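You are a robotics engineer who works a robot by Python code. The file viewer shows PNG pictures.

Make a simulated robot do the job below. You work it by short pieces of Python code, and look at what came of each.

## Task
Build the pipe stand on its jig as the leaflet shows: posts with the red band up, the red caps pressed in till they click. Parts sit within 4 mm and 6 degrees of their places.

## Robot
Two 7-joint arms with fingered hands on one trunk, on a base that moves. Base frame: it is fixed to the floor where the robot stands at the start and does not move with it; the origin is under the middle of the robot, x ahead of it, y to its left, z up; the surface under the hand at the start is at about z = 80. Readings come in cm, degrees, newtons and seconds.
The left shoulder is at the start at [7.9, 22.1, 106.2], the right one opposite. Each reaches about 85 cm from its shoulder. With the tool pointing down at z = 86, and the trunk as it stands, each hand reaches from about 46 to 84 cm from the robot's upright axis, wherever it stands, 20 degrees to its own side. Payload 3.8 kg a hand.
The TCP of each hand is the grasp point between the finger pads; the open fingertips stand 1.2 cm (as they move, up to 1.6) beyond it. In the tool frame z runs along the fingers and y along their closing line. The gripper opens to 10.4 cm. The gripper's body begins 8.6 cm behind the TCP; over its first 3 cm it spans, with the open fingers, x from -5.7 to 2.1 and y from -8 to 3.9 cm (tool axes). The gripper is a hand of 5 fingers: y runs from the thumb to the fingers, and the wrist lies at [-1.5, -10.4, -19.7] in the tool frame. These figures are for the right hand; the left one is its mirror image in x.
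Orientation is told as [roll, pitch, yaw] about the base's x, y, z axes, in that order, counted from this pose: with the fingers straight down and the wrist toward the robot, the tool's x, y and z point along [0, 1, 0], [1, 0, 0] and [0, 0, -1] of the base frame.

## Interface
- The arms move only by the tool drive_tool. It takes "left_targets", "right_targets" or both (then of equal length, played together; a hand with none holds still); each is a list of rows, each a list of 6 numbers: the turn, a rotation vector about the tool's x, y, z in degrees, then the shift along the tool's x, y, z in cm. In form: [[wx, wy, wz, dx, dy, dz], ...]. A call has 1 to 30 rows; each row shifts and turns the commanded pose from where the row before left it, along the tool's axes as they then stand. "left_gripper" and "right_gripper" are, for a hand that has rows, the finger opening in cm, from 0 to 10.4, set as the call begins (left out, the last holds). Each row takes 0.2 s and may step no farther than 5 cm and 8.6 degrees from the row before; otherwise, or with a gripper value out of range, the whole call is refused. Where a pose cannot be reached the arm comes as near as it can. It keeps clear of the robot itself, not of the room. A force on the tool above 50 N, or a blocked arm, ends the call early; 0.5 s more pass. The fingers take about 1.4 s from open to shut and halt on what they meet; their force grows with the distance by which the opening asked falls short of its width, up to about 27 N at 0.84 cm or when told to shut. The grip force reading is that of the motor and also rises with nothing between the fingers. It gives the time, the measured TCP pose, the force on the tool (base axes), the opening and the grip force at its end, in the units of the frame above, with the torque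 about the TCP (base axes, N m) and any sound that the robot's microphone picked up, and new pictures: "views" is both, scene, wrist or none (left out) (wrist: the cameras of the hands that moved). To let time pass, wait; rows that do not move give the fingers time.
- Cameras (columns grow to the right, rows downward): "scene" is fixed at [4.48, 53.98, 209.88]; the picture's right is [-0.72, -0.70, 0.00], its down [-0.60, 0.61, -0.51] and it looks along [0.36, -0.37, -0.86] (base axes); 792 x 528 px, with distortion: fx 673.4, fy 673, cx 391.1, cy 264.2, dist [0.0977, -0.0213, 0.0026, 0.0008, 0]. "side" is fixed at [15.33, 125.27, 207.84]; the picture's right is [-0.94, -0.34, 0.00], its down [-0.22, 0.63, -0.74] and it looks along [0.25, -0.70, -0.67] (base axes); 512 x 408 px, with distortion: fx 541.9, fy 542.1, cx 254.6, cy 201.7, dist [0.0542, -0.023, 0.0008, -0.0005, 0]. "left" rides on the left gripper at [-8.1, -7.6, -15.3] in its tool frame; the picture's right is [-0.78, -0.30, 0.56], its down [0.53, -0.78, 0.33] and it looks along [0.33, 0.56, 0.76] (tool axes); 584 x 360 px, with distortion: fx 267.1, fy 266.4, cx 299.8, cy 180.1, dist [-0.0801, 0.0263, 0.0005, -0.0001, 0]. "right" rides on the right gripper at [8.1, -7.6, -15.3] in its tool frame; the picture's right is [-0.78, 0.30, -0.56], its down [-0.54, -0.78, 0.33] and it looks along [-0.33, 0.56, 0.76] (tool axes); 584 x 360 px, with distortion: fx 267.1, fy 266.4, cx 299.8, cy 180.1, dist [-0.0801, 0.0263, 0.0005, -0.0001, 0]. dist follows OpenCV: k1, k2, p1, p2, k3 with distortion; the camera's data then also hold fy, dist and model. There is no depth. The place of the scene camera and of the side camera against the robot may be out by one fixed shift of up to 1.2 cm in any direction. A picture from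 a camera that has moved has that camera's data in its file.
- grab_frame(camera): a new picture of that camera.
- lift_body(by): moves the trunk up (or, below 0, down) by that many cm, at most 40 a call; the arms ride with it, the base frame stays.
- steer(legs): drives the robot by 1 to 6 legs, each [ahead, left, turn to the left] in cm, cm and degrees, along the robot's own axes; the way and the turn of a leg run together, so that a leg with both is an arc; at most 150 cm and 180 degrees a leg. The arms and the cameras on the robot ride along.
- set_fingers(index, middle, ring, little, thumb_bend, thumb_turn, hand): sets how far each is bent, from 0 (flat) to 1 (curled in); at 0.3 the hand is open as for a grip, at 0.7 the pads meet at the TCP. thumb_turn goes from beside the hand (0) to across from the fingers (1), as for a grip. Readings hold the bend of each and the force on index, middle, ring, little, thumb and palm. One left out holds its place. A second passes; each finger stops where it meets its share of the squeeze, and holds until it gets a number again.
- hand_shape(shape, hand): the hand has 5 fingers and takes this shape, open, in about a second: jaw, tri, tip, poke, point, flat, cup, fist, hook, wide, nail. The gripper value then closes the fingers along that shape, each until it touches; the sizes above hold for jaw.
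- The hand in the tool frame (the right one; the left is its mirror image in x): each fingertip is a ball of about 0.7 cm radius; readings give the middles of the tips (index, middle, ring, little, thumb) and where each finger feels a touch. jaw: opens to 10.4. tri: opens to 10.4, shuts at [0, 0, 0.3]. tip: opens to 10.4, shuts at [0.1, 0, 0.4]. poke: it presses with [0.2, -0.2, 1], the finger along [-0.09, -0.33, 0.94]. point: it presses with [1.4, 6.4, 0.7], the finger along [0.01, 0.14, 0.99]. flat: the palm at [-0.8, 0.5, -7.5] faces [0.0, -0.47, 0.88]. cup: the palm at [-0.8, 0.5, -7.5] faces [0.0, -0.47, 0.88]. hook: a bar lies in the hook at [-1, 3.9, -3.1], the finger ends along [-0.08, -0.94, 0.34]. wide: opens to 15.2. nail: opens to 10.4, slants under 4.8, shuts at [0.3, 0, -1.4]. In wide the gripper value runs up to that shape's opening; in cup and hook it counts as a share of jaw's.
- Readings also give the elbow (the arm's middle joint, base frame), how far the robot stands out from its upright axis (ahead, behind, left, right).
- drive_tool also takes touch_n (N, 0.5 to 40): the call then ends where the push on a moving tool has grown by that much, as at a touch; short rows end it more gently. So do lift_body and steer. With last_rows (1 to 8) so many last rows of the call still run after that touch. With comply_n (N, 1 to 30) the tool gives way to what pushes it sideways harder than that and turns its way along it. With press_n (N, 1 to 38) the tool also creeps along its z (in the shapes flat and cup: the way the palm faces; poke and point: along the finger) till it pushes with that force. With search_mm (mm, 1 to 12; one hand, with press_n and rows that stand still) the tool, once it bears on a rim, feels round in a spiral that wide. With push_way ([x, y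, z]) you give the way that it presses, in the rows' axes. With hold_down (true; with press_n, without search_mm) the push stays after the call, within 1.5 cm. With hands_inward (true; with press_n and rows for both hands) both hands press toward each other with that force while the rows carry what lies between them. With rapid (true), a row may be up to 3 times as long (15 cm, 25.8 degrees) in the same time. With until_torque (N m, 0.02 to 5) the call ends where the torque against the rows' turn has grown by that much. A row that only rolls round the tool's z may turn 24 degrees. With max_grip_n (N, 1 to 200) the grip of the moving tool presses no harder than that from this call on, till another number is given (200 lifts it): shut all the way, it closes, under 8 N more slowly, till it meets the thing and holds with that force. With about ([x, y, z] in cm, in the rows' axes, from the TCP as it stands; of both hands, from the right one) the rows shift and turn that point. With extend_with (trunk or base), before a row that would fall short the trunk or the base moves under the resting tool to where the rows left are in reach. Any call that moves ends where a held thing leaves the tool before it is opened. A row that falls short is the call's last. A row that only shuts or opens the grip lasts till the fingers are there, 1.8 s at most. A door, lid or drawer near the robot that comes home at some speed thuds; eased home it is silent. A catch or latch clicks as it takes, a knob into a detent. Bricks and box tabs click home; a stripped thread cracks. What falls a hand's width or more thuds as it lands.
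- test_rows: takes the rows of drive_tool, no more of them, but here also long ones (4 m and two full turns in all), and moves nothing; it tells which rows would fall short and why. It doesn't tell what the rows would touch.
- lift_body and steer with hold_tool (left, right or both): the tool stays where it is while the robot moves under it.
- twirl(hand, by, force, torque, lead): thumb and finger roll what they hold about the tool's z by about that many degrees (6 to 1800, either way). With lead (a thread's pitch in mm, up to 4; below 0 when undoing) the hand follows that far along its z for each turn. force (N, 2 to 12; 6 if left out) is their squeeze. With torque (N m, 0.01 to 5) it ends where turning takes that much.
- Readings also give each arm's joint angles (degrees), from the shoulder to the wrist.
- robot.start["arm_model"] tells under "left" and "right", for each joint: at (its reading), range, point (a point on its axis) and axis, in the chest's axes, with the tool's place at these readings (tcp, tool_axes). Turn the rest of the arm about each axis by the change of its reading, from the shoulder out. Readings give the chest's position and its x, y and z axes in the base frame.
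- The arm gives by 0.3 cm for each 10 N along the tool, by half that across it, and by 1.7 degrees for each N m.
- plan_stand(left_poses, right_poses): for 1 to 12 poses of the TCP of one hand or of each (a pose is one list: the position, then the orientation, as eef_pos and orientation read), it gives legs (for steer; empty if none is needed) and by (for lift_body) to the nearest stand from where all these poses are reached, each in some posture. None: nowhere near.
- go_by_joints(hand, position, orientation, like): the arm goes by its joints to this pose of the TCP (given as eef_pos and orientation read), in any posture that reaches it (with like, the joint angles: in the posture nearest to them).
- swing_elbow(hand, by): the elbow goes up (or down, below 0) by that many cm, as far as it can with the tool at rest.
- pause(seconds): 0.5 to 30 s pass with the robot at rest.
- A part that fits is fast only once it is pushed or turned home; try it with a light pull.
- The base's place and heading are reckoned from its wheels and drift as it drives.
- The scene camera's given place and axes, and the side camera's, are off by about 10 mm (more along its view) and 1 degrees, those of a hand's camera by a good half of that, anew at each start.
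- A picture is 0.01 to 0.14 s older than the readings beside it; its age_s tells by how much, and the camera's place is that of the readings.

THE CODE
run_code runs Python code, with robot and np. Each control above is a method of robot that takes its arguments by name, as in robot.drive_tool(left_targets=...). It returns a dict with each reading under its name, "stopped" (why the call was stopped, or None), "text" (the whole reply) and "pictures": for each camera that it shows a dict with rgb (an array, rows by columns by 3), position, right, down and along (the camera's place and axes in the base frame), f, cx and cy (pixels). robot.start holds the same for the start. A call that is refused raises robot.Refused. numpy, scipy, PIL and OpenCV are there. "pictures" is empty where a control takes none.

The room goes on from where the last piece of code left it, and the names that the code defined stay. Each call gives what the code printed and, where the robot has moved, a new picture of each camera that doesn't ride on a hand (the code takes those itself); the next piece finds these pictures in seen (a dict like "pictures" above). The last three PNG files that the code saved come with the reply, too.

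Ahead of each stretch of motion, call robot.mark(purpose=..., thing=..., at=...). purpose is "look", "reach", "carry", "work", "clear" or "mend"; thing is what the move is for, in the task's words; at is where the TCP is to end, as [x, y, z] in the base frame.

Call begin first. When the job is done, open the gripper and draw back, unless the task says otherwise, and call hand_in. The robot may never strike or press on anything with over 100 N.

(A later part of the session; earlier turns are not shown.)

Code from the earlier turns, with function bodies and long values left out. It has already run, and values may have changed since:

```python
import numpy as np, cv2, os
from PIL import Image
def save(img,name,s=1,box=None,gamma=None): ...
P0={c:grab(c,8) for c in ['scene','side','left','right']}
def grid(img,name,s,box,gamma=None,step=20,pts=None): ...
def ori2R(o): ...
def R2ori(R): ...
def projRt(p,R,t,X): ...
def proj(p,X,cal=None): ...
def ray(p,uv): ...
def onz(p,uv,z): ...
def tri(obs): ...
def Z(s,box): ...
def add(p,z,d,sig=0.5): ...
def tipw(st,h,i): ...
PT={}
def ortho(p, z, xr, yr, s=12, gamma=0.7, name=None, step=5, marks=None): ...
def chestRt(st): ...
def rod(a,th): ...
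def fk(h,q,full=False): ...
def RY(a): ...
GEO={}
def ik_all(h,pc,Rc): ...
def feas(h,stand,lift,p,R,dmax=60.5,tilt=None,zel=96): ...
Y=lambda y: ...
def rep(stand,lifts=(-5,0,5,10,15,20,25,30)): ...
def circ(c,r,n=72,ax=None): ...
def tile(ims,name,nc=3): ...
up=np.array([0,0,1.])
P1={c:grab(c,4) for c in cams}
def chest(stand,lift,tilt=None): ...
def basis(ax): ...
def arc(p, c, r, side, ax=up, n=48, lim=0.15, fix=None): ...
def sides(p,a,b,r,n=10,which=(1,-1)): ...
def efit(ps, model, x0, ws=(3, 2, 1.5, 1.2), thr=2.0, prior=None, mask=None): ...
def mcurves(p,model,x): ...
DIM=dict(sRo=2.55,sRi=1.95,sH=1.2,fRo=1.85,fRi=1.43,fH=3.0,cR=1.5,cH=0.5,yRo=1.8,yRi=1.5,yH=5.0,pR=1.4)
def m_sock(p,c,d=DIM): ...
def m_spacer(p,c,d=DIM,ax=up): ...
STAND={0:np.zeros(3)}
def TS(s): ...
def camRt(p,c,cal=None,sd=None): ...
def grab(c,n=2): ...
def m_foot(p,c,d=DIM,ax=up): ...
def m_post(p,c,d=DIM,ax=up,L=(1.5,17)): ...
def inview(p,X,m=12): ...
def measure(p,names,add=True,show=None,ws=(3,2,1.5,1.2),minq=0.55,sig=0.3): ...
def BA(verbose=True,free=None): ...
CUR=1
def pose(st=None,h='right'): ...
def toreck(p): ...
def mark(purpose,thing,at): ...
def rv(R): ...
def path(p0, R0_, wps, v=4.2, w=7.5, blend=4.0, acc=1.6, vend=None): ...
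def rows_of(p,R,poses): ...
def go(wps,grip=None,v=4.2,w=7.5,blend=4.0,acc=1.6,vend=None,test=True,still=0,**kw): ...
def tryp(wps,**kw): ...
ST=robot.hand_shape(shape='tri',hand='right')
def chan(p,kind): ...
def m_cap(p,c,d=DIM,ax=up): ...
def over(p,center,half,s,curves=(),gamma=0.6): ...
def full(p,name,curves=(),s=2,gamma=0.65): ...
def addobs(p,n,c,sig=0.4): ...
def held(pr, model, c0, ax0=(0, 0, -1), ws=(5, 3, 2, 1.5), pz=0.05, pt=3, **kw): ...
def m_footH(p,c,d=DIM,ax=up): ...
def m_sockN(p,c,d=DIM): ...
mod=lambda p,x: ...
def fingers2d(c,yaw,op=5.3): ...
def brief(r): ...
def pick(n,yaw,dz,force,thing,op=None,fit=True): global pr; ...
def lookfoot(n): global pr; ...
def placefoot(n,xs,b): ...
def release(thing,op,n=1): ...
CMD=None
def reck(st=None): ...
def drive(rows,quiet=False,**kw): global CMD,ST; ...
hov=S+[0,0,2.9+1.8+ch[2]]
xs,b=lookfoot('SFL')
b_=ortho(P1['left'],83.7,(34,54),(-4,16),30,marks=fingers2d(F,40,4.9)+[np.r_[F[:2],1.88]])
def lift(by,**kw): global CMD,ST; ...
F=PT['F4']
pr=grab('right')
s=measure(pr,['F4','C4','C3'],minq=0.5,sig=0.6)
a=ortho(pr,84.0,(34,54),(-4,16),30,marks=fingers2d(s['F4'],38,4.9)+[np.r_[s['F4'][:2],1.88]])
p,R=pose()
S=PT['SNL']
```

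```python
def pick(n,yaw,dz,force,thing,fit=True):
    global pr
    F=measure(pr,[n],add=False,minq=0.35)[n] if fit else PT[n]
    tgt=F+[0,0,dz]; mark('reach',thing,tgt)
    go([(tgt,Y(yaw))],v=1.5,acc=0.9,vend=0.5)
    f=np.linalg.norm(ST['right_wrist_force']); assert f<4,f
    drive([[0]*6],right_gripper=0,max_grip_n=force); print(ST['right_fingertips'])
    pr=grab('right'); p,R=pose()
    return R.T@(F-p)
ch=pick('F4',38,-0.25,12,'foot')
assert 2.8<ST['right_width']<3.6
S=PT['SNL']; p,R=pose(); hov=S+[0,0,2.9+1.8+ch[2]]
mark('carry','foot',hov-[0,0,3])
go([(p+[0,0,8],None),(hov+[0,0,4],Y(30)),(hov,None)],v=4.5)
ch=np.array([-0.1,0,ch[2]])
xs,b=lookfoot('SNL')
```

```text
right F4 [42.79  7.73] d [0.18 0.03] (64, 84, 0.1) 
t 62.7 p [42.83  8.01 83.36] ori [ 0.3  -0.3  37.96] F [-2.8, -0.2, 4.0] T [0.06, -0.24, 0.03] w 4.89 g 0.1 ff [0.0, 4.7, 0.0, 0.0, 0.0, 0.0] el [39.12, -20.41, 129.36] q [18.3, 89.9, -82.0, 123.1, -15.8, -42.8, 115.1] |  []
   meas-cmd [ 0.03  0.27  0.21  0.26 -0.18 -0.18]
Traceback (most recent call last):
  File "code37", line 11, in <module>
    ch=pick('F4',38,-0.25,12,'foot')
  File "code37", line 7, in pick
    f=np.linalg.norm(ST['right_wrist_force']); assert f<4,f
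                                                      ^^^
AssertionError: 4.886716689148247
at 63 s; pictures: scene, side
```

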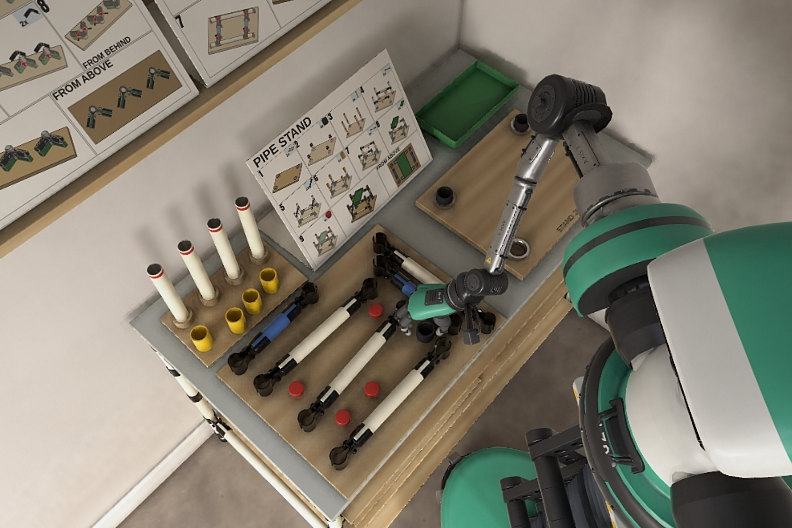

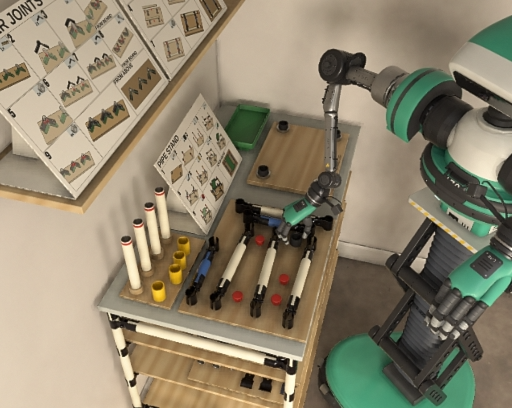

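```python
drive([[0]*6],right_gripper=0,max_grip_n=12); print(ST['right_fingertips'])
pr=grab('right'); p,R=pose()
xh,(c,ax),cv=held(pr,m_footH,R.T@(np.array([42.79,7.73,83.65])-p)); print(xh,efit.q)
Image.fromarray(over(pr,c-up,(110,80),4,cv)).save('a.png')
```

```text
t 64.0 p [43.03  7.89 83.42] ori [ 0.3   0.1  38.06] F [0.3, -0.4, 0.3] T [0.04, 0.06, -0.01] w 3.24 g 9.3 ff [4.0, 4.5, 0.1, 0.0, 8.3, 0.1] el [38.9, -20.49, 129.37] q [18.3, 89.8, -81.9, 122.8, -15.4, -42.6, 114.9] |  []
   meas-cmd [ 0.22  0.14  0.27  0.02  0.14 -0.08]
[[0.86, 2.21, 0.35], [-0.88, 2.22, 0.42], [-2.42, -0.67, -5.76], [-3.58, -0.81, -6.39], [-0.01, -2.51, 0.29]]
[ 0.05  0.01 -0.24 -0.46 -0.35] (65, 108, 0.21)
at 64 s; pictures: scene, side, a.png
```

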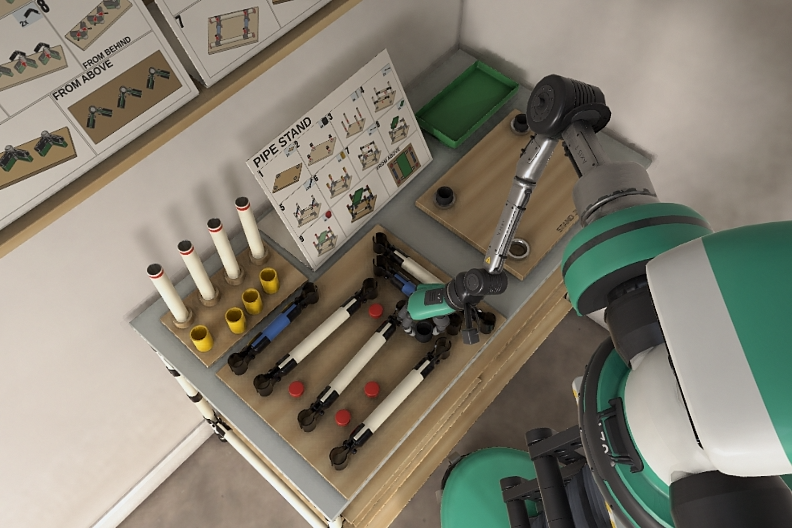

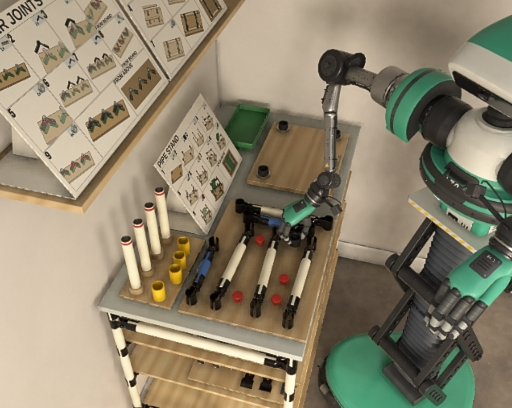

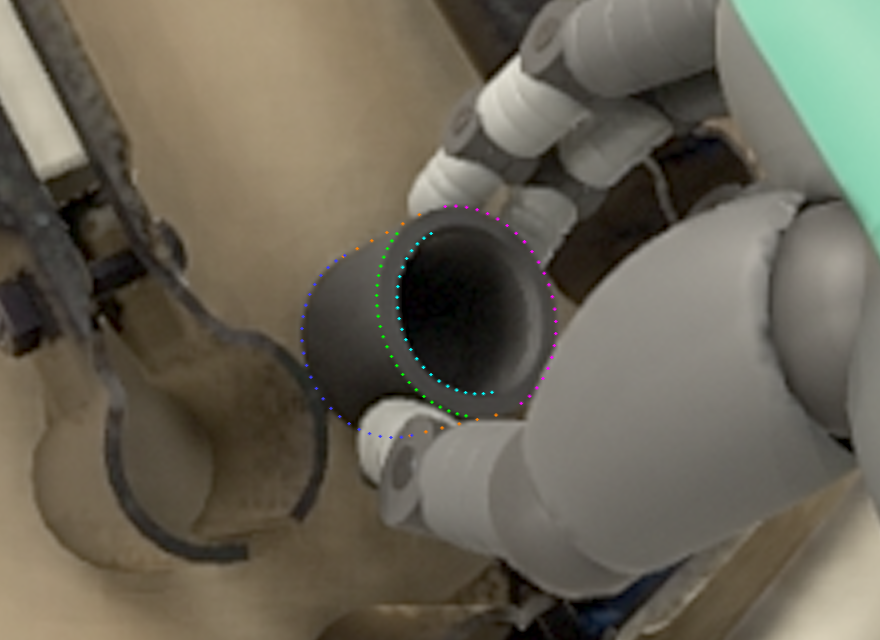

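```python
ch=xh[:3]
S=PT['SNL']; p,R=pose(); hov=S+[0,0,2.9+1.8+ch[2]]
mark('carry','foot',hov-[0,0,3])
go([(p+[0,0,9],None),(hov+[0,0,4],Y(30)),(hov,None)],v=4.5,blend=3)
xs,b=lookfoot('SNL')
```

```text
t 69.5 p [ 42.07 -21.32  87.03] ori [-0.7   0.1  29.86] F [-0.4, -0.4, -0.3] T [-0.02, 0.03, 0.0] w 3.15 g 11.7 ff [4.9, 5.2, 0.0, 0.1, 10.0, 0.0] el [25.47, -30.32, 139.27] q [62.8, 124.7, -144.7, 108.9, -89.9, -25.1, 173.6] |  []
   meas-cmd [ 0.09  0.03 -0.1  -0.64 -0.1  -0.22]
socket [ 42.3 -21.3] [ 0.14 -0.09] (32, 72, 0.22)
held [-0.1   0.13 -0.24 -2.23 -0.12] (52, 108, 0.2) bottom [ 42.34 -21.32  84.38] shift [-0.04  0.02]
at 70 s; pictures: scene, side, a.png
```

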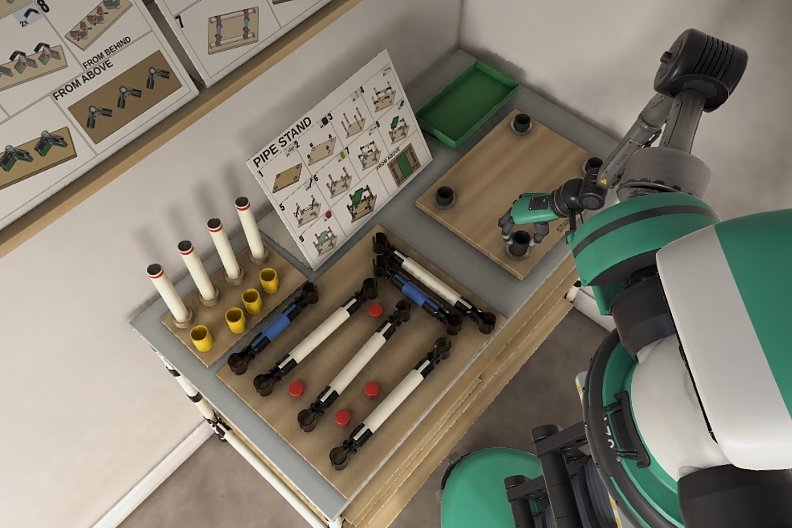

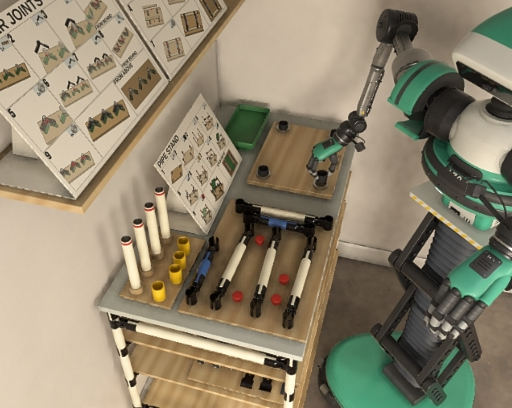

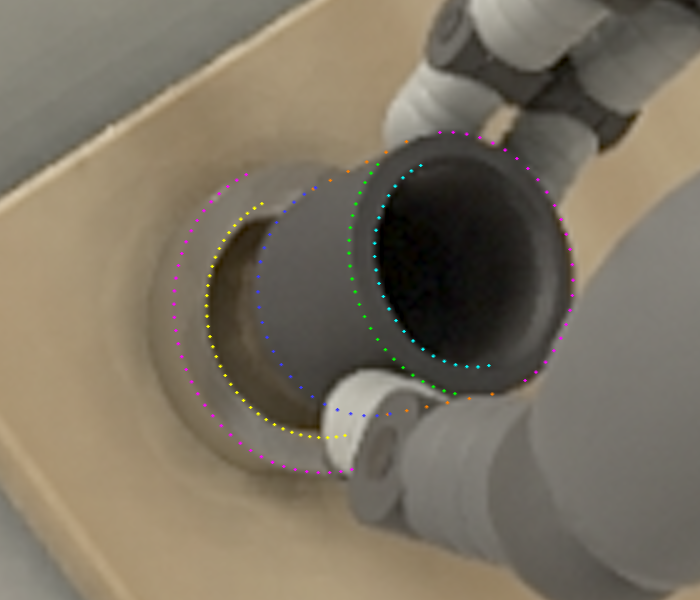

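```python
placefoot('SNL',xs,b)
def chestnow():
    Rc,tc=chestRt(ST); Rz,t=TS(STAND[CUR]); return Rz@Rc,Rz@tc+t
def postures(p,R,ch=None,step=2):
    Rc,tc=ch or chestnow(); r=ik_all('right',Rc.T@(np.array(p)-tc),Rc.T@R)
    if r is None: print('  out of reach'); return
    Q,el,mg,d=r; ew=el@Rc.T+tc; print('  d %.1f'%d)
    for i in np.where(mg>0)[0][::step]:
        if Q[i,5]<0: print('   ',np.round(Q[i]).astype(int),np.round(ew[i]).astype(int))
p,R=pose(); postures(p,R)
print('shoulder',chestnow()[1]+chestnow()[0]@GEO['right']['S'])
```

```text
right hand would fall short: row 7 (row 7: joint 3, 7 at its end (1 is at the shoulder); short by 0.6 cm and 1.0 degrees; another posture of the arm reaches the last pose; with extend_with the robot looks for a place from which the rows are in reach)
right fingertips at the last pose, as now bent (base frame): [[42.1, -20.7, 83.9], [42.9, -22.3, 83.9], [41.4, -24.9, 90.8], [41.9, -26.0, 91.2], [38.5, -23.6, 83.9]]
Traceback (most recent call last):
  File "code40", line 2, in <module>
    placefoot('SNL',xs,b)
    ~~~~~~~~~^^^^^^^^^^^^
  File "code30", line 6, in placefoot
    go([(np.r_[q[:2],zrim+0.9],None),(np.r_[q[:2],zrim-1.6],None)],v=0.5,acc=0.5,blend=0.3,touch_n=3)
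    ~~^^^^^^^^^^^^^^^^^^^^^^^^^^^^^^^^^^^^^^^^^^^^^^^^^^^^^^^^^^^^^^^^^^^^^^^^^^^^^^^^^^^^^^^^^^^^^^^
  File "code18", line 55, in go
    if 'short' in t.split('\n')[0] and 'would fall short' in t: print(t); raise RuntimeError('short')
                                                                          ^^^^^^^^^^^^^^^^^^^^^^^^^^^
RuntimeError: short
at 70 s; pictures: scene, side
```

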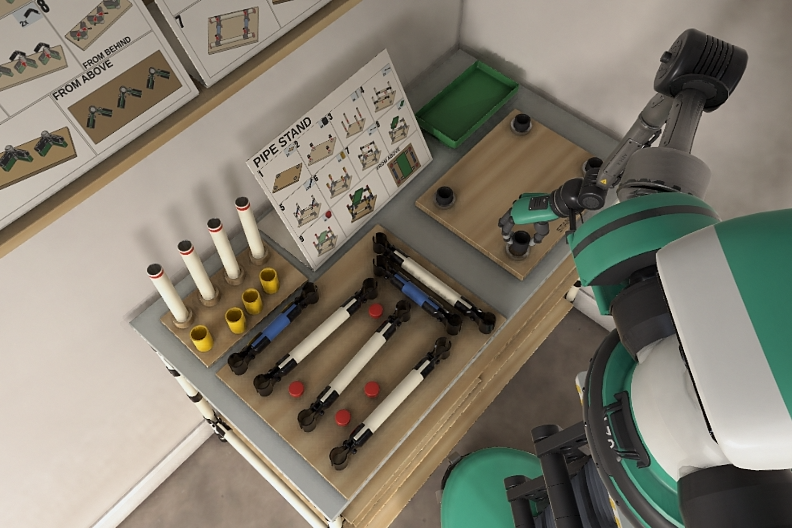

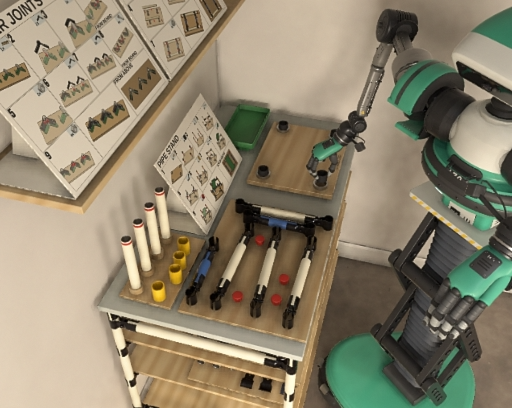

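```python
def chestnow():
    Rc,tc=chestRt(ST); Rz,t=TS(STAND[CUR]); return Rz@Rc,Rz@tc+t
def postures(p,R,ch=None,step=1,neg=True):
    Rc,tc=ch or chestnow(); r=ik_all('right',Rc.T@(np.array(p)-tc),Rc.T@R)
    if r is None: print('  out of reach'); return
    Q,el,mg,d=r; ew=el@Rc.T+tc; print('  d %.1f'%d)
    for i in np.where(mg>-3)[0][::step]:
        if Q[i,5]<0 or not neg: print('   ',np.round(Q[i]).astype(int),np.round(ew[i]).astype(int))
p,R=pose(); postures(p,R)
print('shoulder',chestnow()[1]+chestnow()[0]@GEO['right']['S'])
```

```text
d 40.9
    [  72   47  145  109  -41  -90 -154] [ 44  -3 126]
    [  76   51  145  109  -45  -87 -158] [ 45  -4 127]
    [  81   55  145  109  -48  -83 -161] [ 45  -6 129]
    [  86   59  143  109  -52  -80 -164] [ 45  -8 131]
    [  93   63  140  109  -55  -76 -167] [ 45 -10 132]
    [ 101   67  136  109  -58  -72 -169] [ 44 -12 134]
    [ 112   71  129  109  -61  -68 -172] [ 43 -14 135]
    [ 125   73  120  109  -64  -64 -174] [ 42 -16 136]
    [-65   4  53 109  80 -38 -46] [  4 -26 121]
    [-61   1  56 109  77 -42 -48] [  3 -24 119]
    [-57  -2  59 109  75 -47 -49] [  3 -23 117]
    [-53  -5  62 109  72 -51 -51] [  3 -21 115]
    [-48  -7  66 109  69 -56 -53] [  3 -19 114]
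    [-43  -9  69 109  67 -60 -55] [  3 -17 112]
    [-38 -10  73 109  64 -64 -57] [  3 -15 111]
    [-33 -12  77 109  61 -68 -60] [  4 -13 109]
    [-28 -13  82 109  58 -72 -62] [  5 -11 108]
    [-23 -13  86 109  55 -76 -65] [  6  -9 107]
    [-18 -13  90 109  52 -80 -68] [  8  -8 106]
    [-12 -13  95 109  48 -83 -71] [  9  -6 106]
    [ -7 -13  99 109  45 -87 -74] [ 11  -4 105]
    [ -2 -12 103 109  41 -90 -77] [ 13  -2 105]
    [  3 -10 107 109  37 -93 -81] [ 15  -1 105]
    [  8  -9 111 109  33 -95 -84] [ 17   0 105]
    [ 13  -7 115 109  29 -98 -88] [ 19   2 105]
    [  17   -4  118  109   24 -100  -93] [ 21   3 106]
    [  22   -2  122  109   20 -102  -97] [ 23   4 106]
    [  26    1  125  109   15 -103 -102] [ 25   4 107]
    [  30    4  128  109   10 -104 -106] [ 27   5 108]
    [  34    7  131  109    5 -105 -111] [ 30   5 109]
    [  38   11  133  109    0 -105 -116] [ 32   5 111]
    [  42   14  135  109   -5 -105 -120] [ 34   5 112]
    [  45   18  137  109  -10 -104 -125] [ 36   5 113]
    [  49   22  139  109  -15 -103 -130] [ 37   4 115]
    [  53   26  141  109  -20 -101 -134] [ 39   3 117]
    [  56   30  142  109  -24 -100 -139] [ 40   2 118]
    [  60   34  144  109  -29  -98 -143] [ 42   1 120]
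    [  64   38  145  109  -33  -95 -147] [ 43   0 122]
    [  67   42  145  109  -37  -93 -151] [ 44  -1 124]
    [ -68  109  -51  109  -61  -68 -172] [ 43 -14 135]
    [ -55  107  -60  109  -64  -64 -174] [ 42 -16 136]
    [  52  117 -141  109  -83  -33  174] [ 31 -28 140]
    [  59  121 -143  109  -86  -28  173] [ 29 -29 139]
    [  64  126 -145  109  -90  -24  173] [ 27 -30 139]
    [  69  130 -145  109  -94  -19  173] [ 24 -31 138]
    [  81  142 -144  109 -128   -6 -164] [ 18 -32 135]
shoulder [ 16.11  -2.74 134.13]
at 70 s; pictures: none, as the robot has not moved
```

```python
p,R=pose(); zrim=p[2]-(b[2]-PT['SNL'][2])
mark('carry','foot',np.r_[p[:2],zrim-1.1])
lift(-3.0,touch_n=3)
print('depth',zrim-pose()[0][2],pose()[0]-p)
p2=grab('right'); Image.fromarray(over(p2,np.r_[xs,82.94],(70,60),4,[circ(np.r_[xs,82.94],2.6)])).save('a.png')
```

```text
t 70.1 p [ 42.08 -21.34  87.05] ori [-0.7   0.1  29.86] F [-0.4, 0.6, 0.1] T [0.03, -0.03, 0.0] w 3.15 g 12.2 ff [5.0, 5.3, 0.1, 0.1, 10.0, 0.0] el [25.4, -30.66, 139.07] q [62.8, 124.7, -144.6, 108.9, -89.8, -25.1, 173.6] |  ['right hand out of reach, approached as far as the arm can: row 1']
chest [-4.08, 7.86, 134.14] [-41.1, 4.5]
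depth -1.4613078446469672 [ 0.01 -0.02  0.02]
at 70 s; pictures: scene, side, a.png
```

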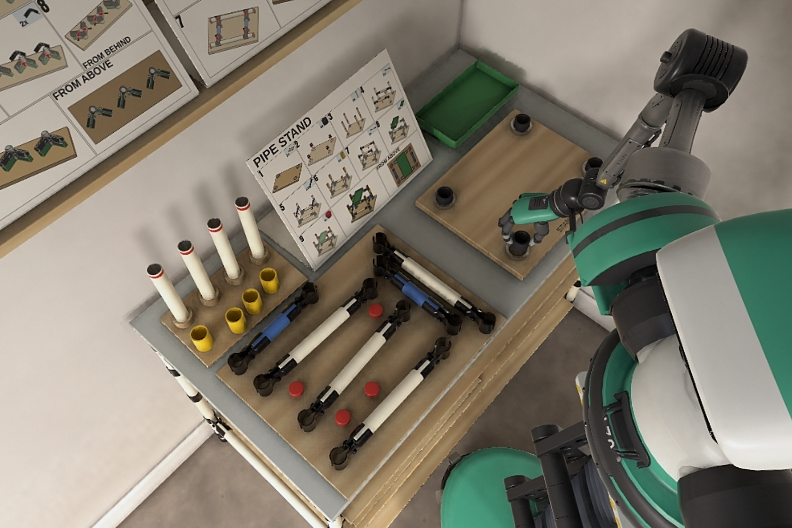

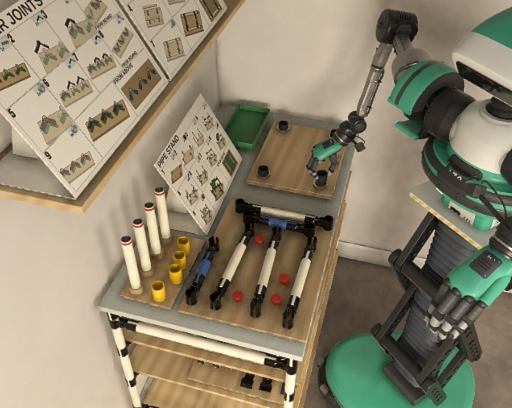

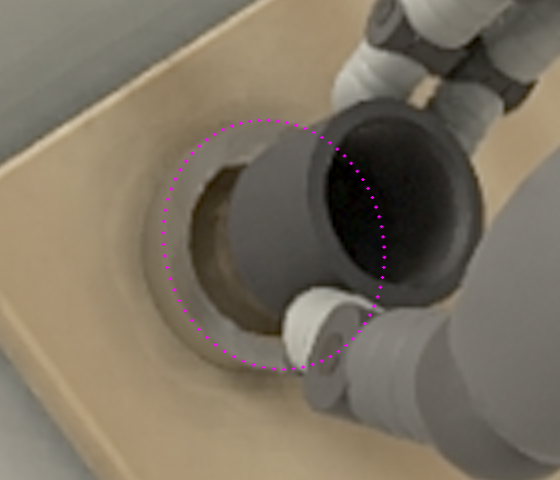

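```python
p,R=pose()
for y in (40,35,25,20,10,0,-15):
    print(y,end=' '); tryp([(p-[0,0,0.4],Y(y)),(np.r_[p[:2],zrim-1.5],None)],v=0.6,w=4,acc=0.6,blend=0.3)
for y in (10,-15): print(y); postures(p-[0,0,2.5],Y(y),step=2)
```

```text
40 7 right hand would fall short: row 1, 2, 3 (row 1: joint 3, 7 at its end (1 is at the shoulder); short by 0.1 cm and 4.0 degrees; another posture of the arm reaches the last pose; with extend_with the robot looks for a place from which the rows are in reach)
35 6 right hand would fall short: row 1, 2 (row 1: joint 3, 7 at its end (1 is at the shoulder); short by 0.3 cm and 4.0 degrees; another posture of the arm reaches the last pose; with extend_with the robot looks for a place from which the rows are in reach)
25 6 every row is in reach
20 7 every row is in reach
10 10 every row is in reach
0 12 every row is in reach
-15 16 every row is in reach
10
  d 40.3
    [  95   69  147  111  -42  -68 -164] [ 44 -12 132]
    [ 118   77  131  111  -47  -62 -171] [ 42 -16 135]
    [-66   3  46 111  54 -27  -8] [  3 -25 120]
    [-58  -4  52 111  55 -35 -18] [  2 -22 117]
    [-49 -10  59 111  54 -42 -27] [  1 -18 114]
    [-40 -14  67 111  52 -50 -35] [  2 -14 111]
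    [-30 -17  76 111  49 -57 -42] [  3 -10 109]
    [-19 -19  86 111  45 -64 -50] [  5  -6 107]
    [ -8 -19  95 111  40 -70 -57] [  8  -2 106]
    [  3 -17 105 111  35 -76 -65] [ 12   1 105]
    [ 13 -14 114 111  29 -81 -73] [ 16   4 106]
    [ 22  -9 122 111  23 -85 -81] [ 20   6 106]
    [ 31  -3 129 111  16 -88 -90] [ 25   7 108]
    [ 38   4 135 111   8 -90 -99] [ 29   8 110]
    [  45   11  140  111    1  -91 -108] [ 33   7 113]
    [  52   19  144  111   -7  -90 -118] [ 37   6 116]
    [  58   28  148  111  -14  -88 -127] [ 40   4 119]
    [ -62  103  -49  111  -47  -62 -171] [ 42 -16 135]
    [  37  104 -133  111  -53  -47  174] [ 36 -24 137]
    [  58  112 -148  111  -55  -40  166] [ 32 -27 137]
-15
  d 37.9
    [  98   65  150  116  -20  -64 -155] [ 44 -10 133]
    [ 116   74  138  116  -23  -60 -165] [ 43 -15 135]
    [-68   5  39 116  10 -35  55] [  4 -26 121]
    [-60  -3  45 116  16 -37  39] [  2 -23 118]
    [-53 -10  51 116  21 -40  24] [  1 -19 115]
    [-44 -16  58 116  23 -44  10] [  0 -14 112]
    [-34 -21  67 116  25 -48  -2] [  1 -10 110]
    [-23 -24  77 116  25 -52 -13] [  2  -5 108]
    [-11 -26  87 116  24 -56 -24] [  5  -1 107]
    [  1 -25  98 116  23 -60 -35] [  8   3 106]
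    [ 12 -23 108 116  21 -63 -45] [ 12   6 107]
    [ 23 -19 117 116  18 -66 -55] [ 16   9 107]
    [ 32 -13 125 116  14 -69 -65] [ 21  11 109]
    [ 41  -6 132 116  11 -71 -75] [ 26  12 111]
    [ 48   1 138 116   7 -73 -85] [ 30  12 113]
    [ 55   9 143 116   2 -73 -95] [ 35  11 116]
    [  61   18  147  116   -2  -73 -105] [ 38   9 119]
    [ -48  103  -54  116  -24  -58 -171] [ 42 -17 135]
    [  48  106 -138  116  -25  -50  168] [ 35 -25 137]
    [  66  115 -149  116  -24  -46  156] [ 31 -28 136]
at 70 s; pictures: scene, side
```

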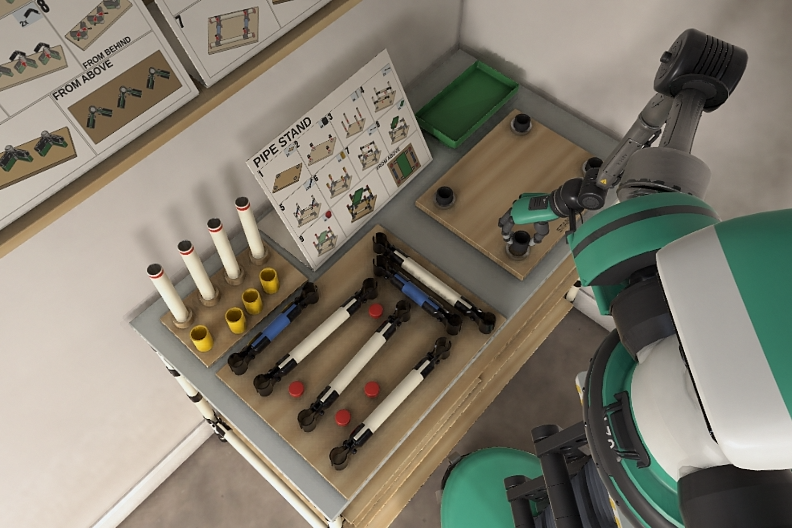

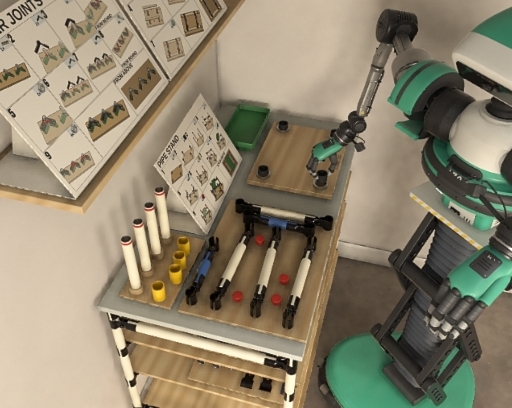

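```python
p,R=pose(); mark('carry','foot',np.r_[p[:2],zrim-1.1])
go([(p-[0,0,0.5],Y(20))],v=0.6,w=3,acc=0.6)
ch=np.array([-0.1,0.13,-0.24])
xs,b=lookfoot('SNL')
```

```text
t 71.3 p [ 41.87 -21.33  86.5 ] ori [ 0.1  -0.1  20.16] F [0.8, 0.2, 1.1] T [0.01, -0.01, -0.03] w 3.15 g 12.0 ff [4.9, 5.3, 0.0, 0.0, 10.0, 0.1] el [24.59, -31.0, 138.25] q [66.1, 126.2, -146.7, 111.0, -73.0, -25.3, 163.5] |  []
   meas-cmd [-0.21  0.02 -0.05  0.13 -0.06  0.16]
socket [ 42.24 -21.24] [ 0.08 -0.02] (28, 72, 0.25)
held [ 0.08  0.11 -0.54 -0.58  0.02] (49, 108, 0.2) bottom [ 41.97 -21.2   84.15] shift [ 0.27 -0.04]
at 71 s; pictures: scene, side, a.png
```

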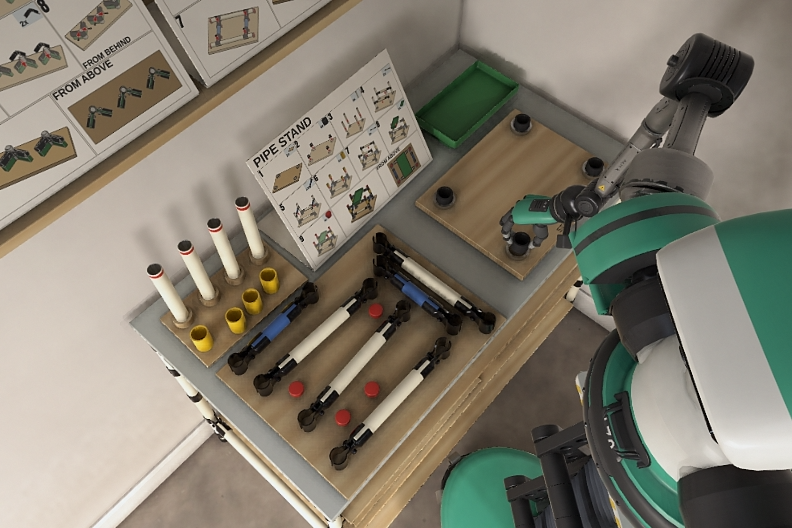

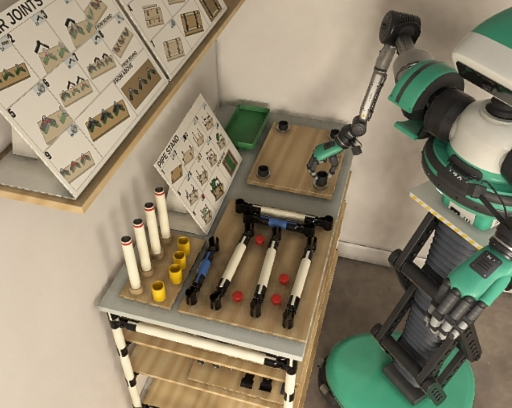

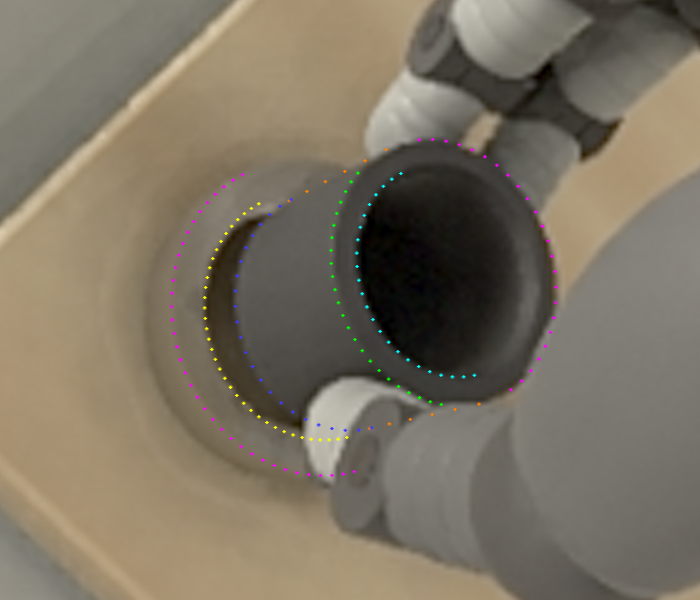

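```python
p,R=reck(); Rc=pr['_R']; print('cam in tool',R.T@(np.array(pr['position'])-p),'\n',(R.T@Rc).T.round(4).tolist())
b=np.array([xs[0]-0.2,xs[1]+0.03,pose()[0][2]+0.24-2.9])
placefoot('SNL',xs,b)
```

```text
cam in tool [  8.12  -7.5  -15.3 ] 
 [[-0.7754, 0.2963, -0.5576], [-0.535, -0.7773, 0.3309], [-0.3354, 0.5549, 0.7613]]
t 73.3 p [ 42.17 -21.31  84.28] ori [-0.1   0.   20.26] F [1.1, 0.6, 0.1] T [-0.03, -0.02, -0.02] w 3.15 g 12.3 ff [5.5, 6.6, 0.0, 0.0, 10.8, 0.0] el [32.39, -27.12, 136.9] q [54.4, 108.8, -147.0, 106.4, -67.5, -40.2, 172.5] | stopped in row 6 (right hand): the force on the tool changed by as much as was asked; the  []
depth 1.3148360623433177 xy err [0.1  0.05]
at 73 s; pictures: scene, side, a.png
```

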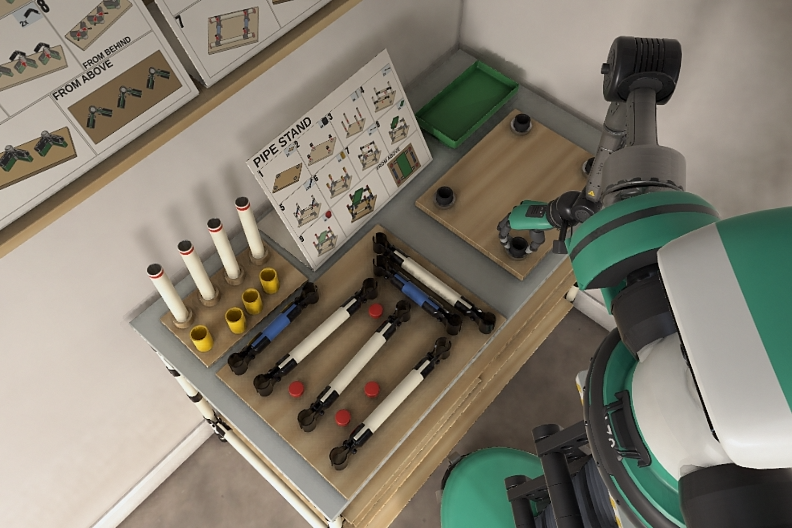

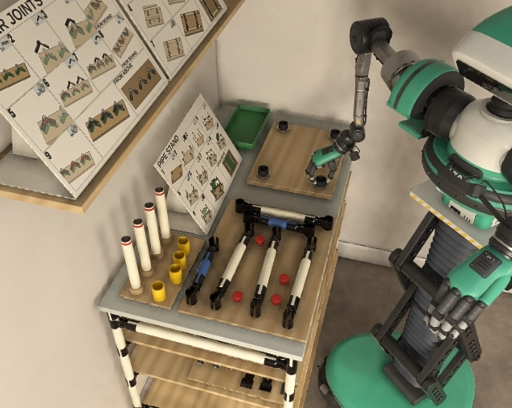

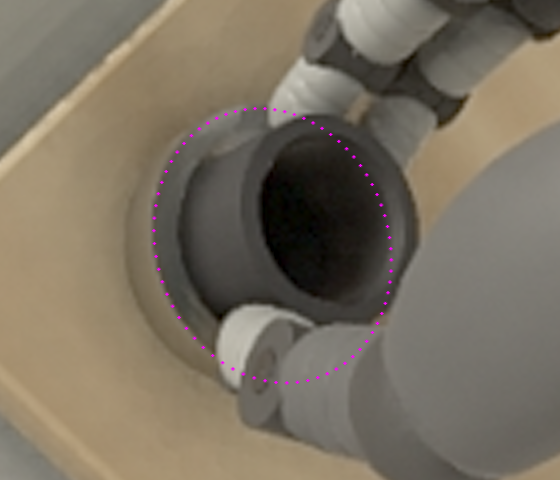

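```python
def chestw(lift_,stand=None):
    if stand is None:
        s=ST['robot x, y, heading']; Rz,t=TS(STAND[CUR]); q=Rz@np.array([s[0],s[1],0])+t; stand=(q[0],q[1],s[2]+STAND[CUR][2])
    return chest(stand,lift_)
print(chestw(26),chestnow())
for n,z,y in (('P4',100.5,20),('P4',107,20),('P3',100.5,25),('SFR',103,-40),('SFR',107,-40),('SNR',104,-40),('SNR',104,-60)):
    print(n,z,y); postures(np.r_[PT[n][:2],z],Y(y),chestw(14),step=4)
```

```text
(array([[ 0.6, -0.8,  0. ],
       [ 0.8,  0.6,  0. ],
       [ 0. ,  0. ,  1. ]]), array([ -3.5 ,   7.21, 133.88])) (array([[ 0.61, -0.79,  0.  ],
       [ 0.79,  0.61,  0.  ],
       [-0.01,  0.  ,  1.  ]]), array([ -3.85,   7.66, 134.42]))
P4 100.5 20
  d 57.3
    [ 123   21  143   57 -135  -30  -28] [ 42  11 132]
    [ 118   62 -132   57   93  -45   31] [ 47  -4 126]
    [ 91  67 -87  57  72 -56  29] [ 47  -5 121]
    [ 66  61 -44  57  54 -65  23] [ 47  -4 116]
    [ 56  51 -14  57  35 -73  15] [ 46  -1 112]
    [ 55  39   7  57  16 -77   5] [ 44   3 109]
    [ 59  27  26  57  -3 -79  -6] [ 43   8 109]
    [ 66  18  44  57 -22 -76 -17] [ 42  12 110]
    [ 76  10  62  57 -41 -71 -26] [ 41  16 114]
    [ 88   6  81  57 -59 -62 -34] [ 40  18 118]
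    [100   7 101  57 -78 -52 -39] [ 40  18 124]
    [ 111   11  120   57 -100  -42  -39] [ 41  16 128]
    [ 121   18  138   57 -127  -32  -32] [ 42  12 131]
    [-48 140  -5  57 152 -27  11] [ 45   3 132]
    [-50 128  17  57 117 -34  26] [ 46  -1 130]
    [-62 118  48  57  93 -45  31] [ 47  -4 126]
P4 107 20
  d 57.6
    [ 129   20  140   56 -142  -36  -23] [ 41  11 135]
    [ 128   61 -137   56   97  -51   27] [ 46  -4 128]
    [104  66 -95  56  76 -61  26] [ 47  -5 124]
    [ 78  62 -51  56  56 -71  21] [ 47  -4 119]
    [ 66  52 -19  56  36 -79  14] [ 47  -1 115]
    [ 63  41   4  56  16 -83   4] [ 46   4 113]
    [ 67  29  23  56  -4 -85  -6] [ 44   8 112]
    [ 73  19  41  56 -25 -82 -17] [ 43  13 114]
    [ 83  12  59  56 -44 -76 -25] [ 41  16 117]
    [ 94   7  78  56 -64 -67 -32] [ 40  18 122]
    [106   7  98  56 -84 -57 -35] [ 40  18 127]
    [ 117   10  117   56 -106  -47  -34] [ 40  15 131]
    [ 127   17  136   56 -134  -37  -26] [ 41  12 134]
    [-42 145 -12  56 163 -33   5] [ 43   4 135]
    [-41 133   8  56 129 -39  20] [ 45  -1 133]
    [-49 122  35  56 102 -48  26] [ 46  -4 130]
    [-69 115  74  56  81 -59  27] [ 47  -5 125]
P3 100.5 25
  d 59.5
    [ 117   20  148   45 -144  -33  -19] [ 43  13 129]
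    [ 107   52 -121   45   96  -46   24] [ 47   2 124]
    [ 91  55 -86  45  74 -55  23] [ 47   1 121]
    [ 76  51 -52  45  54 -63  19] [ 47   2 117]
    [ 68  43 -24  45  35 -69  12] [ 46   4 114]
    [ 65  34   0  45  15 -72   3] [ 45   7 112]
    [ 67  24  21  45  -5 -73  -6] [ 43  11 112]
    [ 72  16  41  45 -24 -71 -14] [ 42  14 113]
    [ 80  10  61  45 -44 -66 -22] [ 41  16 116]
    [ 89   7  82  45 -64 -59 -28] [ 40  18 119]
    [ 99   7 103  45 -84 -51 -31] [ 40  18 123]
    [ 108   11  123   45 -108  -42  -30] [ 41  16 127]
    [ 116   18  143   45 -136  -35  -22] [ 42  14 129]
    [-59 146  -1  45 162 -31   5] [ 45   8 130]
    [-61 137  23  45 129 -36  18] [ 46   4 128]
SFR 103 -40
  d 57.6
    [120  71  78  56 -80 -55 -43] [ 44 -14 125]
    [ 152   67   69   56 -101  -45  -42] [ 43 -15 129]
    [-67  50 100  56  56 -67  16] [ 28 -28 117]
    [-48  53 106  56  37 -75   9] [ 30 -26 113]
    [-29  57 111  56  18 -79  -1] [ 34 -23 111]
    [ -7  61 114  56  -2 -81 -11] [ 37 -20 110]
    [ 17  66 112  56 -22 -79 -22] [ 41 -17 112]
    [ 47  70 105  56 -41 -73 -31] [ 43 -15 116]
    [ 83  72  92  56 -60 -65 -38] [ 44 -14 120]
    [ -51  110 -105   56  -85  -53  -43] [ 44 -14 126]
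    [ -21  114 -112   56 -107  -42  -42] [ 42 -16 130]
    [   4  119 -114   56 -136  -33  -32] [ 39 -18 133]
    [  35  125 -109   56  166  -29   -3] [ 33 -23 134]
    [  54  128 -103   56  130  -35   14] [ 30 -26 131]
    [ 72 130 -96  56 103 -44  21] [ 28 -28 128]
    [ 91 131 -89  56  81 -55  22] [ 27 -29 123]
    [109 130 -82  56  61 -65  18] [ 28 -29 118]
    [127 128 -76  56  42 -73  11] [ 30 -27 114]
    [146 124 -70  56  23 -78   2] [ 33 -24 111]
    [167 120 -67  56   3 -81  -9] [ 36 -21 110]
SFR 107 -40
  d 57.8
    [131  69  67  55 -84 -58 -40] [ 44 -14 127]
    [ 158   64   64   55 -106  -48  -39] [ 42 -15 131]
    [-62  54 109  55  47 -75  12] [ 30 -28 117]
    [-43  58 114  55  27 -81   4] [ 33 -25 114]
    [-21  63 116  55   7 -84  -6] [ 36 -22 112]
    [  4  68 114  55 -14 -84 -17] [ 40 -19 113]
    [ 37  72 104  55 -34 -79 -26] [ 42 -16 116]
    [ 77  73  87  55 -54 -72 -34] [ 44 -14 120]
    [115  71  72  55 -73 -63 -39] [ 44 -14 125]
    [ -49  111 -113   55  -84  -58  -40] [ 44 -14 127]
    [ -22  116 -116   55 -106  -48  -39] [ 42 -15 131]
    [   0  121 -115   55 -133  -39  -32] [ 39 -17 134]
    [  33  128 -106   55  165  -34   -2] [ 33 -23 135]
    [ 51 131 -98  55 131 -39  13] [ 30 -26 133]
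    [ 69 131 -91  55 104 -48  20] [ 28 -28 129]
    [ 86 131 -83  55  82 -59  20] [ 27 -29 124]
    [104 129 -76  55  62 -68  17] [ 28 -29 120]
    [122 125 -69  55  42 -77  10] [ 30 -27 116]
    [142 120 -65  55  22 -82   1] [ 33 -25 113]
    [164 115 -64  55   2 -84  -9] [ 37 -22 112]
SNR 104 -40
  d 47.8
    [139  68  58  91 -68 -70 -79] [ 43 -14 129]
    [170  57  46  91 -84 -54 -84] [ 39 -15 136]
    [-52  19 116  91  50 -85   3] [ 13 -27 108]
    [-35  28 125  91  32 -96  -9] [ 20 -24 104]
    [ -18   39  132   91   12 -102  -24] [ 28 -21 103]
    [   0   52  135   91   -9 -103  -41] [ 35 -18 105]
    [ 25  64 129  91 -30 -97 -56] [ 41 -16 111]
    [ 70  73 104  91 -48 -87 -69] [ 44 -14 118]
    [128  70  64  91 -64 -74 -78] [ 44 -14 127]
    [ -23  117 -130   91  -76  -62  -82] [ 42 -15 132]
    [   1  130 -135   91  -93  -46  -84] [ 36 -16 139]
    [  19  142 -132   91 -115  -31  -78] [ 29 -19 142]
    [ 153  147  -51   91   23 -100  -16] [ 24 -23 103]
    [ 171  135  -46   91    1 -103  -32] [ 32 -20 104]
SNR 104 -60
  d 46.2
    [142  60  61  95 -78 -52 -61] [ 44 -11 131]
    [170  50  54  95 -93 -35 -63] [ 39 -13 138]
    [-53  19 112  95  39 -88  27] [ 13 -27 108]
    [-35  27 120  95  21 -97  12] [ 20 -24 103]
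    [ -17   37  125   95    2 -100   -4] [ 28 -20 102]
    [  4  48 127  95 -18 -98 -21] [ 35 -17 104]
    [ 30  59 121  95 -37 -90 -36] [ 41 -14 109]
    [ 67  66 103  95 -53 -78 -48] [ 45 -12 117]
    [113  66  75  95 -67 -64 -57] [ 45 -11 125]
    [ -16  127 -125   95  -89  -39  -63] [ 40 -13 137]
    [   6  138 -127   95 -111  -23  -58] [ 34 -16 142]
    [154 148 -57  95  12 -99   4] [ 24 -22 102]
    [ -67  114 -105   95  -67  -64  -57] [ 45 -11 125]
at 73 s; pictures: none, as the robot has not moved
```

```python
p,R=pose()
wps=[(p+[0,0,7],None),(np.array([56,-5,103]),Y(15)),(np.array([66,12,117]),Y(20))]
t=tryp(wps)
assert 'every row' in t
release('foot',4.6)
mark('reach','post',np.r_[PT['P4'][:2],100])
go(wps,v=4.2)
lift(-11.5)
pr=grab('right'); ps=grab('scene',3)
full(pr,'a.png',[circ(PT[n],1.4) for n in ('P1','P2','P3','P4')])
ims=[]
for n in ('SFL','SFR','SNL','SNR'):
    ims.append(over(ps,PT[n]+up,16,10,[circ(PT[n],2.6,30)]))
tile(ims,'b.png',4)
```

```text
15 every row is in reach
t 78.7 p [ 66.31  11.56 116.84] ori [ 0.2   0.1  19.56] F [-0.5, -0.6, 0.2] T [-0.03, -0.02, -0.02] w 4.62 g 0.1 ff [0.0, 0.0, 0.0, 0.0, 0.0, 0.0] el [35.06, -12.89, 153.84] q [-5.7, 135.4, -25.5, 106.4, 96.3, -25.3, 56.5] |  []
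   meas-cmd [ 0.29 -0.43 -0.12  0.16  0.16 -0.44]
t 80.6 p [ 66.28  11.69 105.82] ori [ 0.3  -0.1  19.66] F [-0.2, 0.2, -0.2] T [0.0, -0.04, 0.04] w 4.62 g 0.0 ff [0.0, 0.1, 0.0, 0.0, 0.0, 0.0] el [36.87, -20.13, 132.94] q [25.7, 114.0, -32.5, 109.7, 78.4, -48.5, 53.9] |  []
chest [-2.97, 9.24, 122.78] [-29.9, 15.7]
at 81 s; pictures: scene, side, a.png, b.png
```

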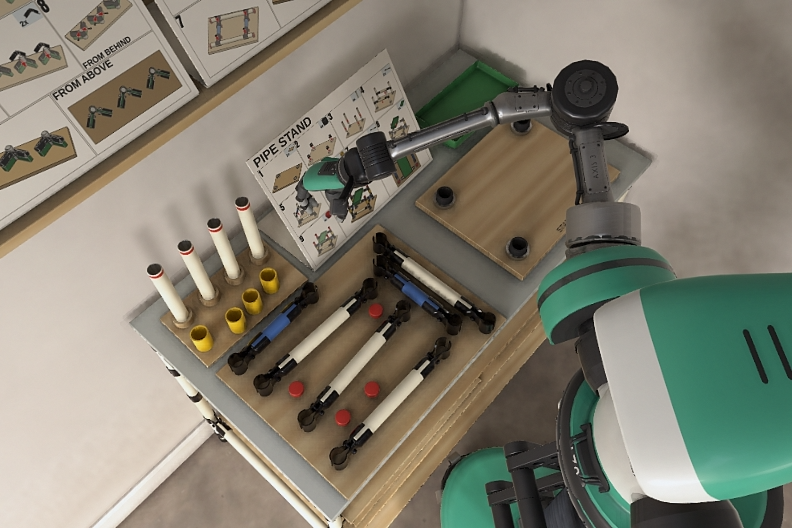

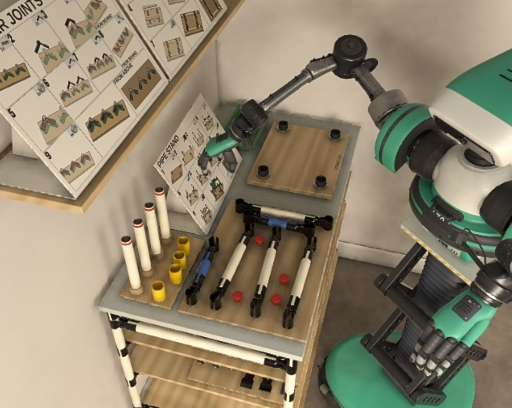

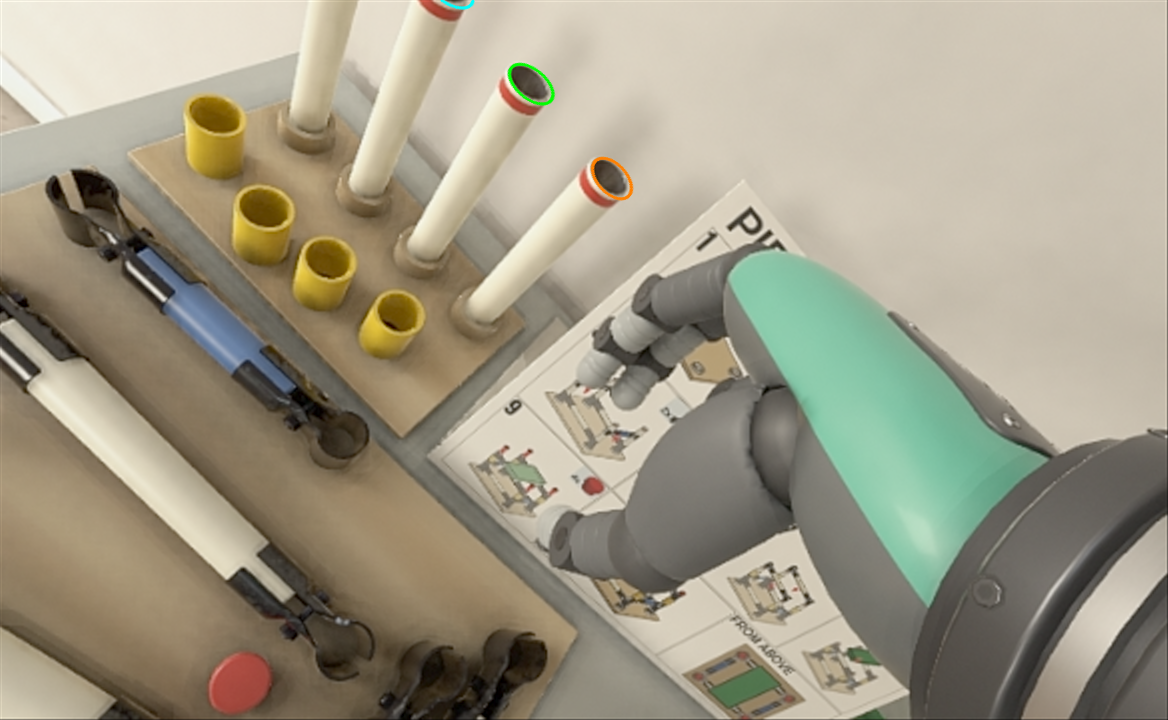

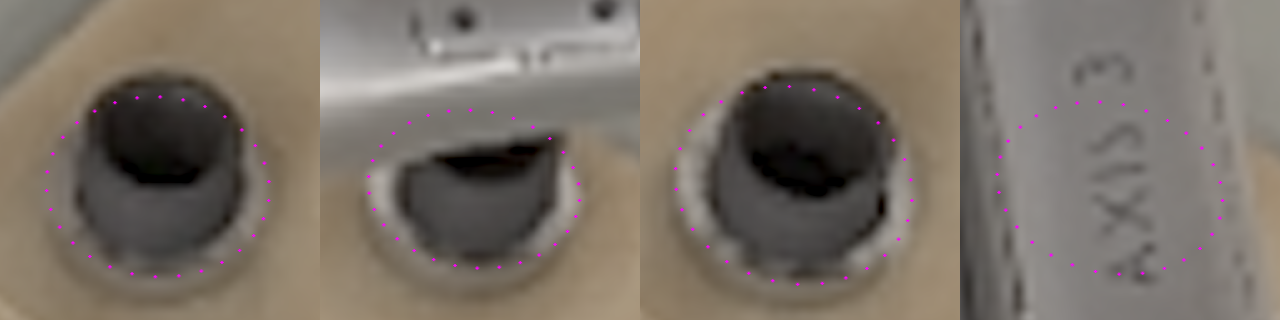

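```python
print('leaflet top left',tri([(pr,(371.5,90)),(P0['scene'],(245.5,161.5)),(P0['side'],Z(5,(0,0))(767,827))]))
DIM.update(pRi=1.2,pb0=0.5,pb1=1.5,pL=20.9)
def m_post(p,c,d=DIM,ax=up,L=(2.2,18),top=True):
    c=np.array(c); ax=np.array(ax)
    m=[(sides(p,c-L[0]*ax,c-L[1]*ax,d['pR'],14),'L',0)]
    if top: m+=[(arc(p,c,d['pRi'],'all',ax,32),'L',1),(arc(p,c-d['pb0']*ax,d['pR'],(-65,65),ax,28),'red',1),(arc(p,c-d['pb1']*ax,d['pR'],(-65,65),ax,28),'red',-1)]
    return m
def axv(a,b): v=np.array([np.tan(np.radians(a)),np.tan(np.radians(b)),1.]); return v/np.linalg.norm(v)
ims=[]
for n in ('P4','P3'):
    mod=lambda p,x:m_post(p,x[:3],dict(pR=x[5],pRi=x[6],pb0=x[7],pb1=x[8]),axv(x[3],x[4]))
    x=efit([pr,ps],mod,[*PT[n],0,0,1.4,1.2,0.5,1.5],ws=(3,2,1.5,1.2)); print(n,PT[n],x,efit.q)
    ims+= [over(pr,PT[n]-8*up,55,4,mcurves(pr,mod,x)),over(pr,PT[n],20,11,mcurves(pr,mod,x)),over(ps,PT[n],14,15.5,mcurves(ps,mod,x))]
tile(ims,'a.png',3)
```

```text
leaflet top left [ 86.11  15.11 105.96]
P4 [ 82.19  20.17 101.51] [ 82.18  20.34 101.41   0.67  -0.16   1.39   1.25   0.32   1.08] (136, 176, 0.19)
P3 [ 81.84  27.23 101.51] [ 81.68  27.35 101.55  -0.08  -0.19   1.39   1.23   0.33   1.08] (124, 176, 0.18)
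at 81 s; pictures: a.png
```

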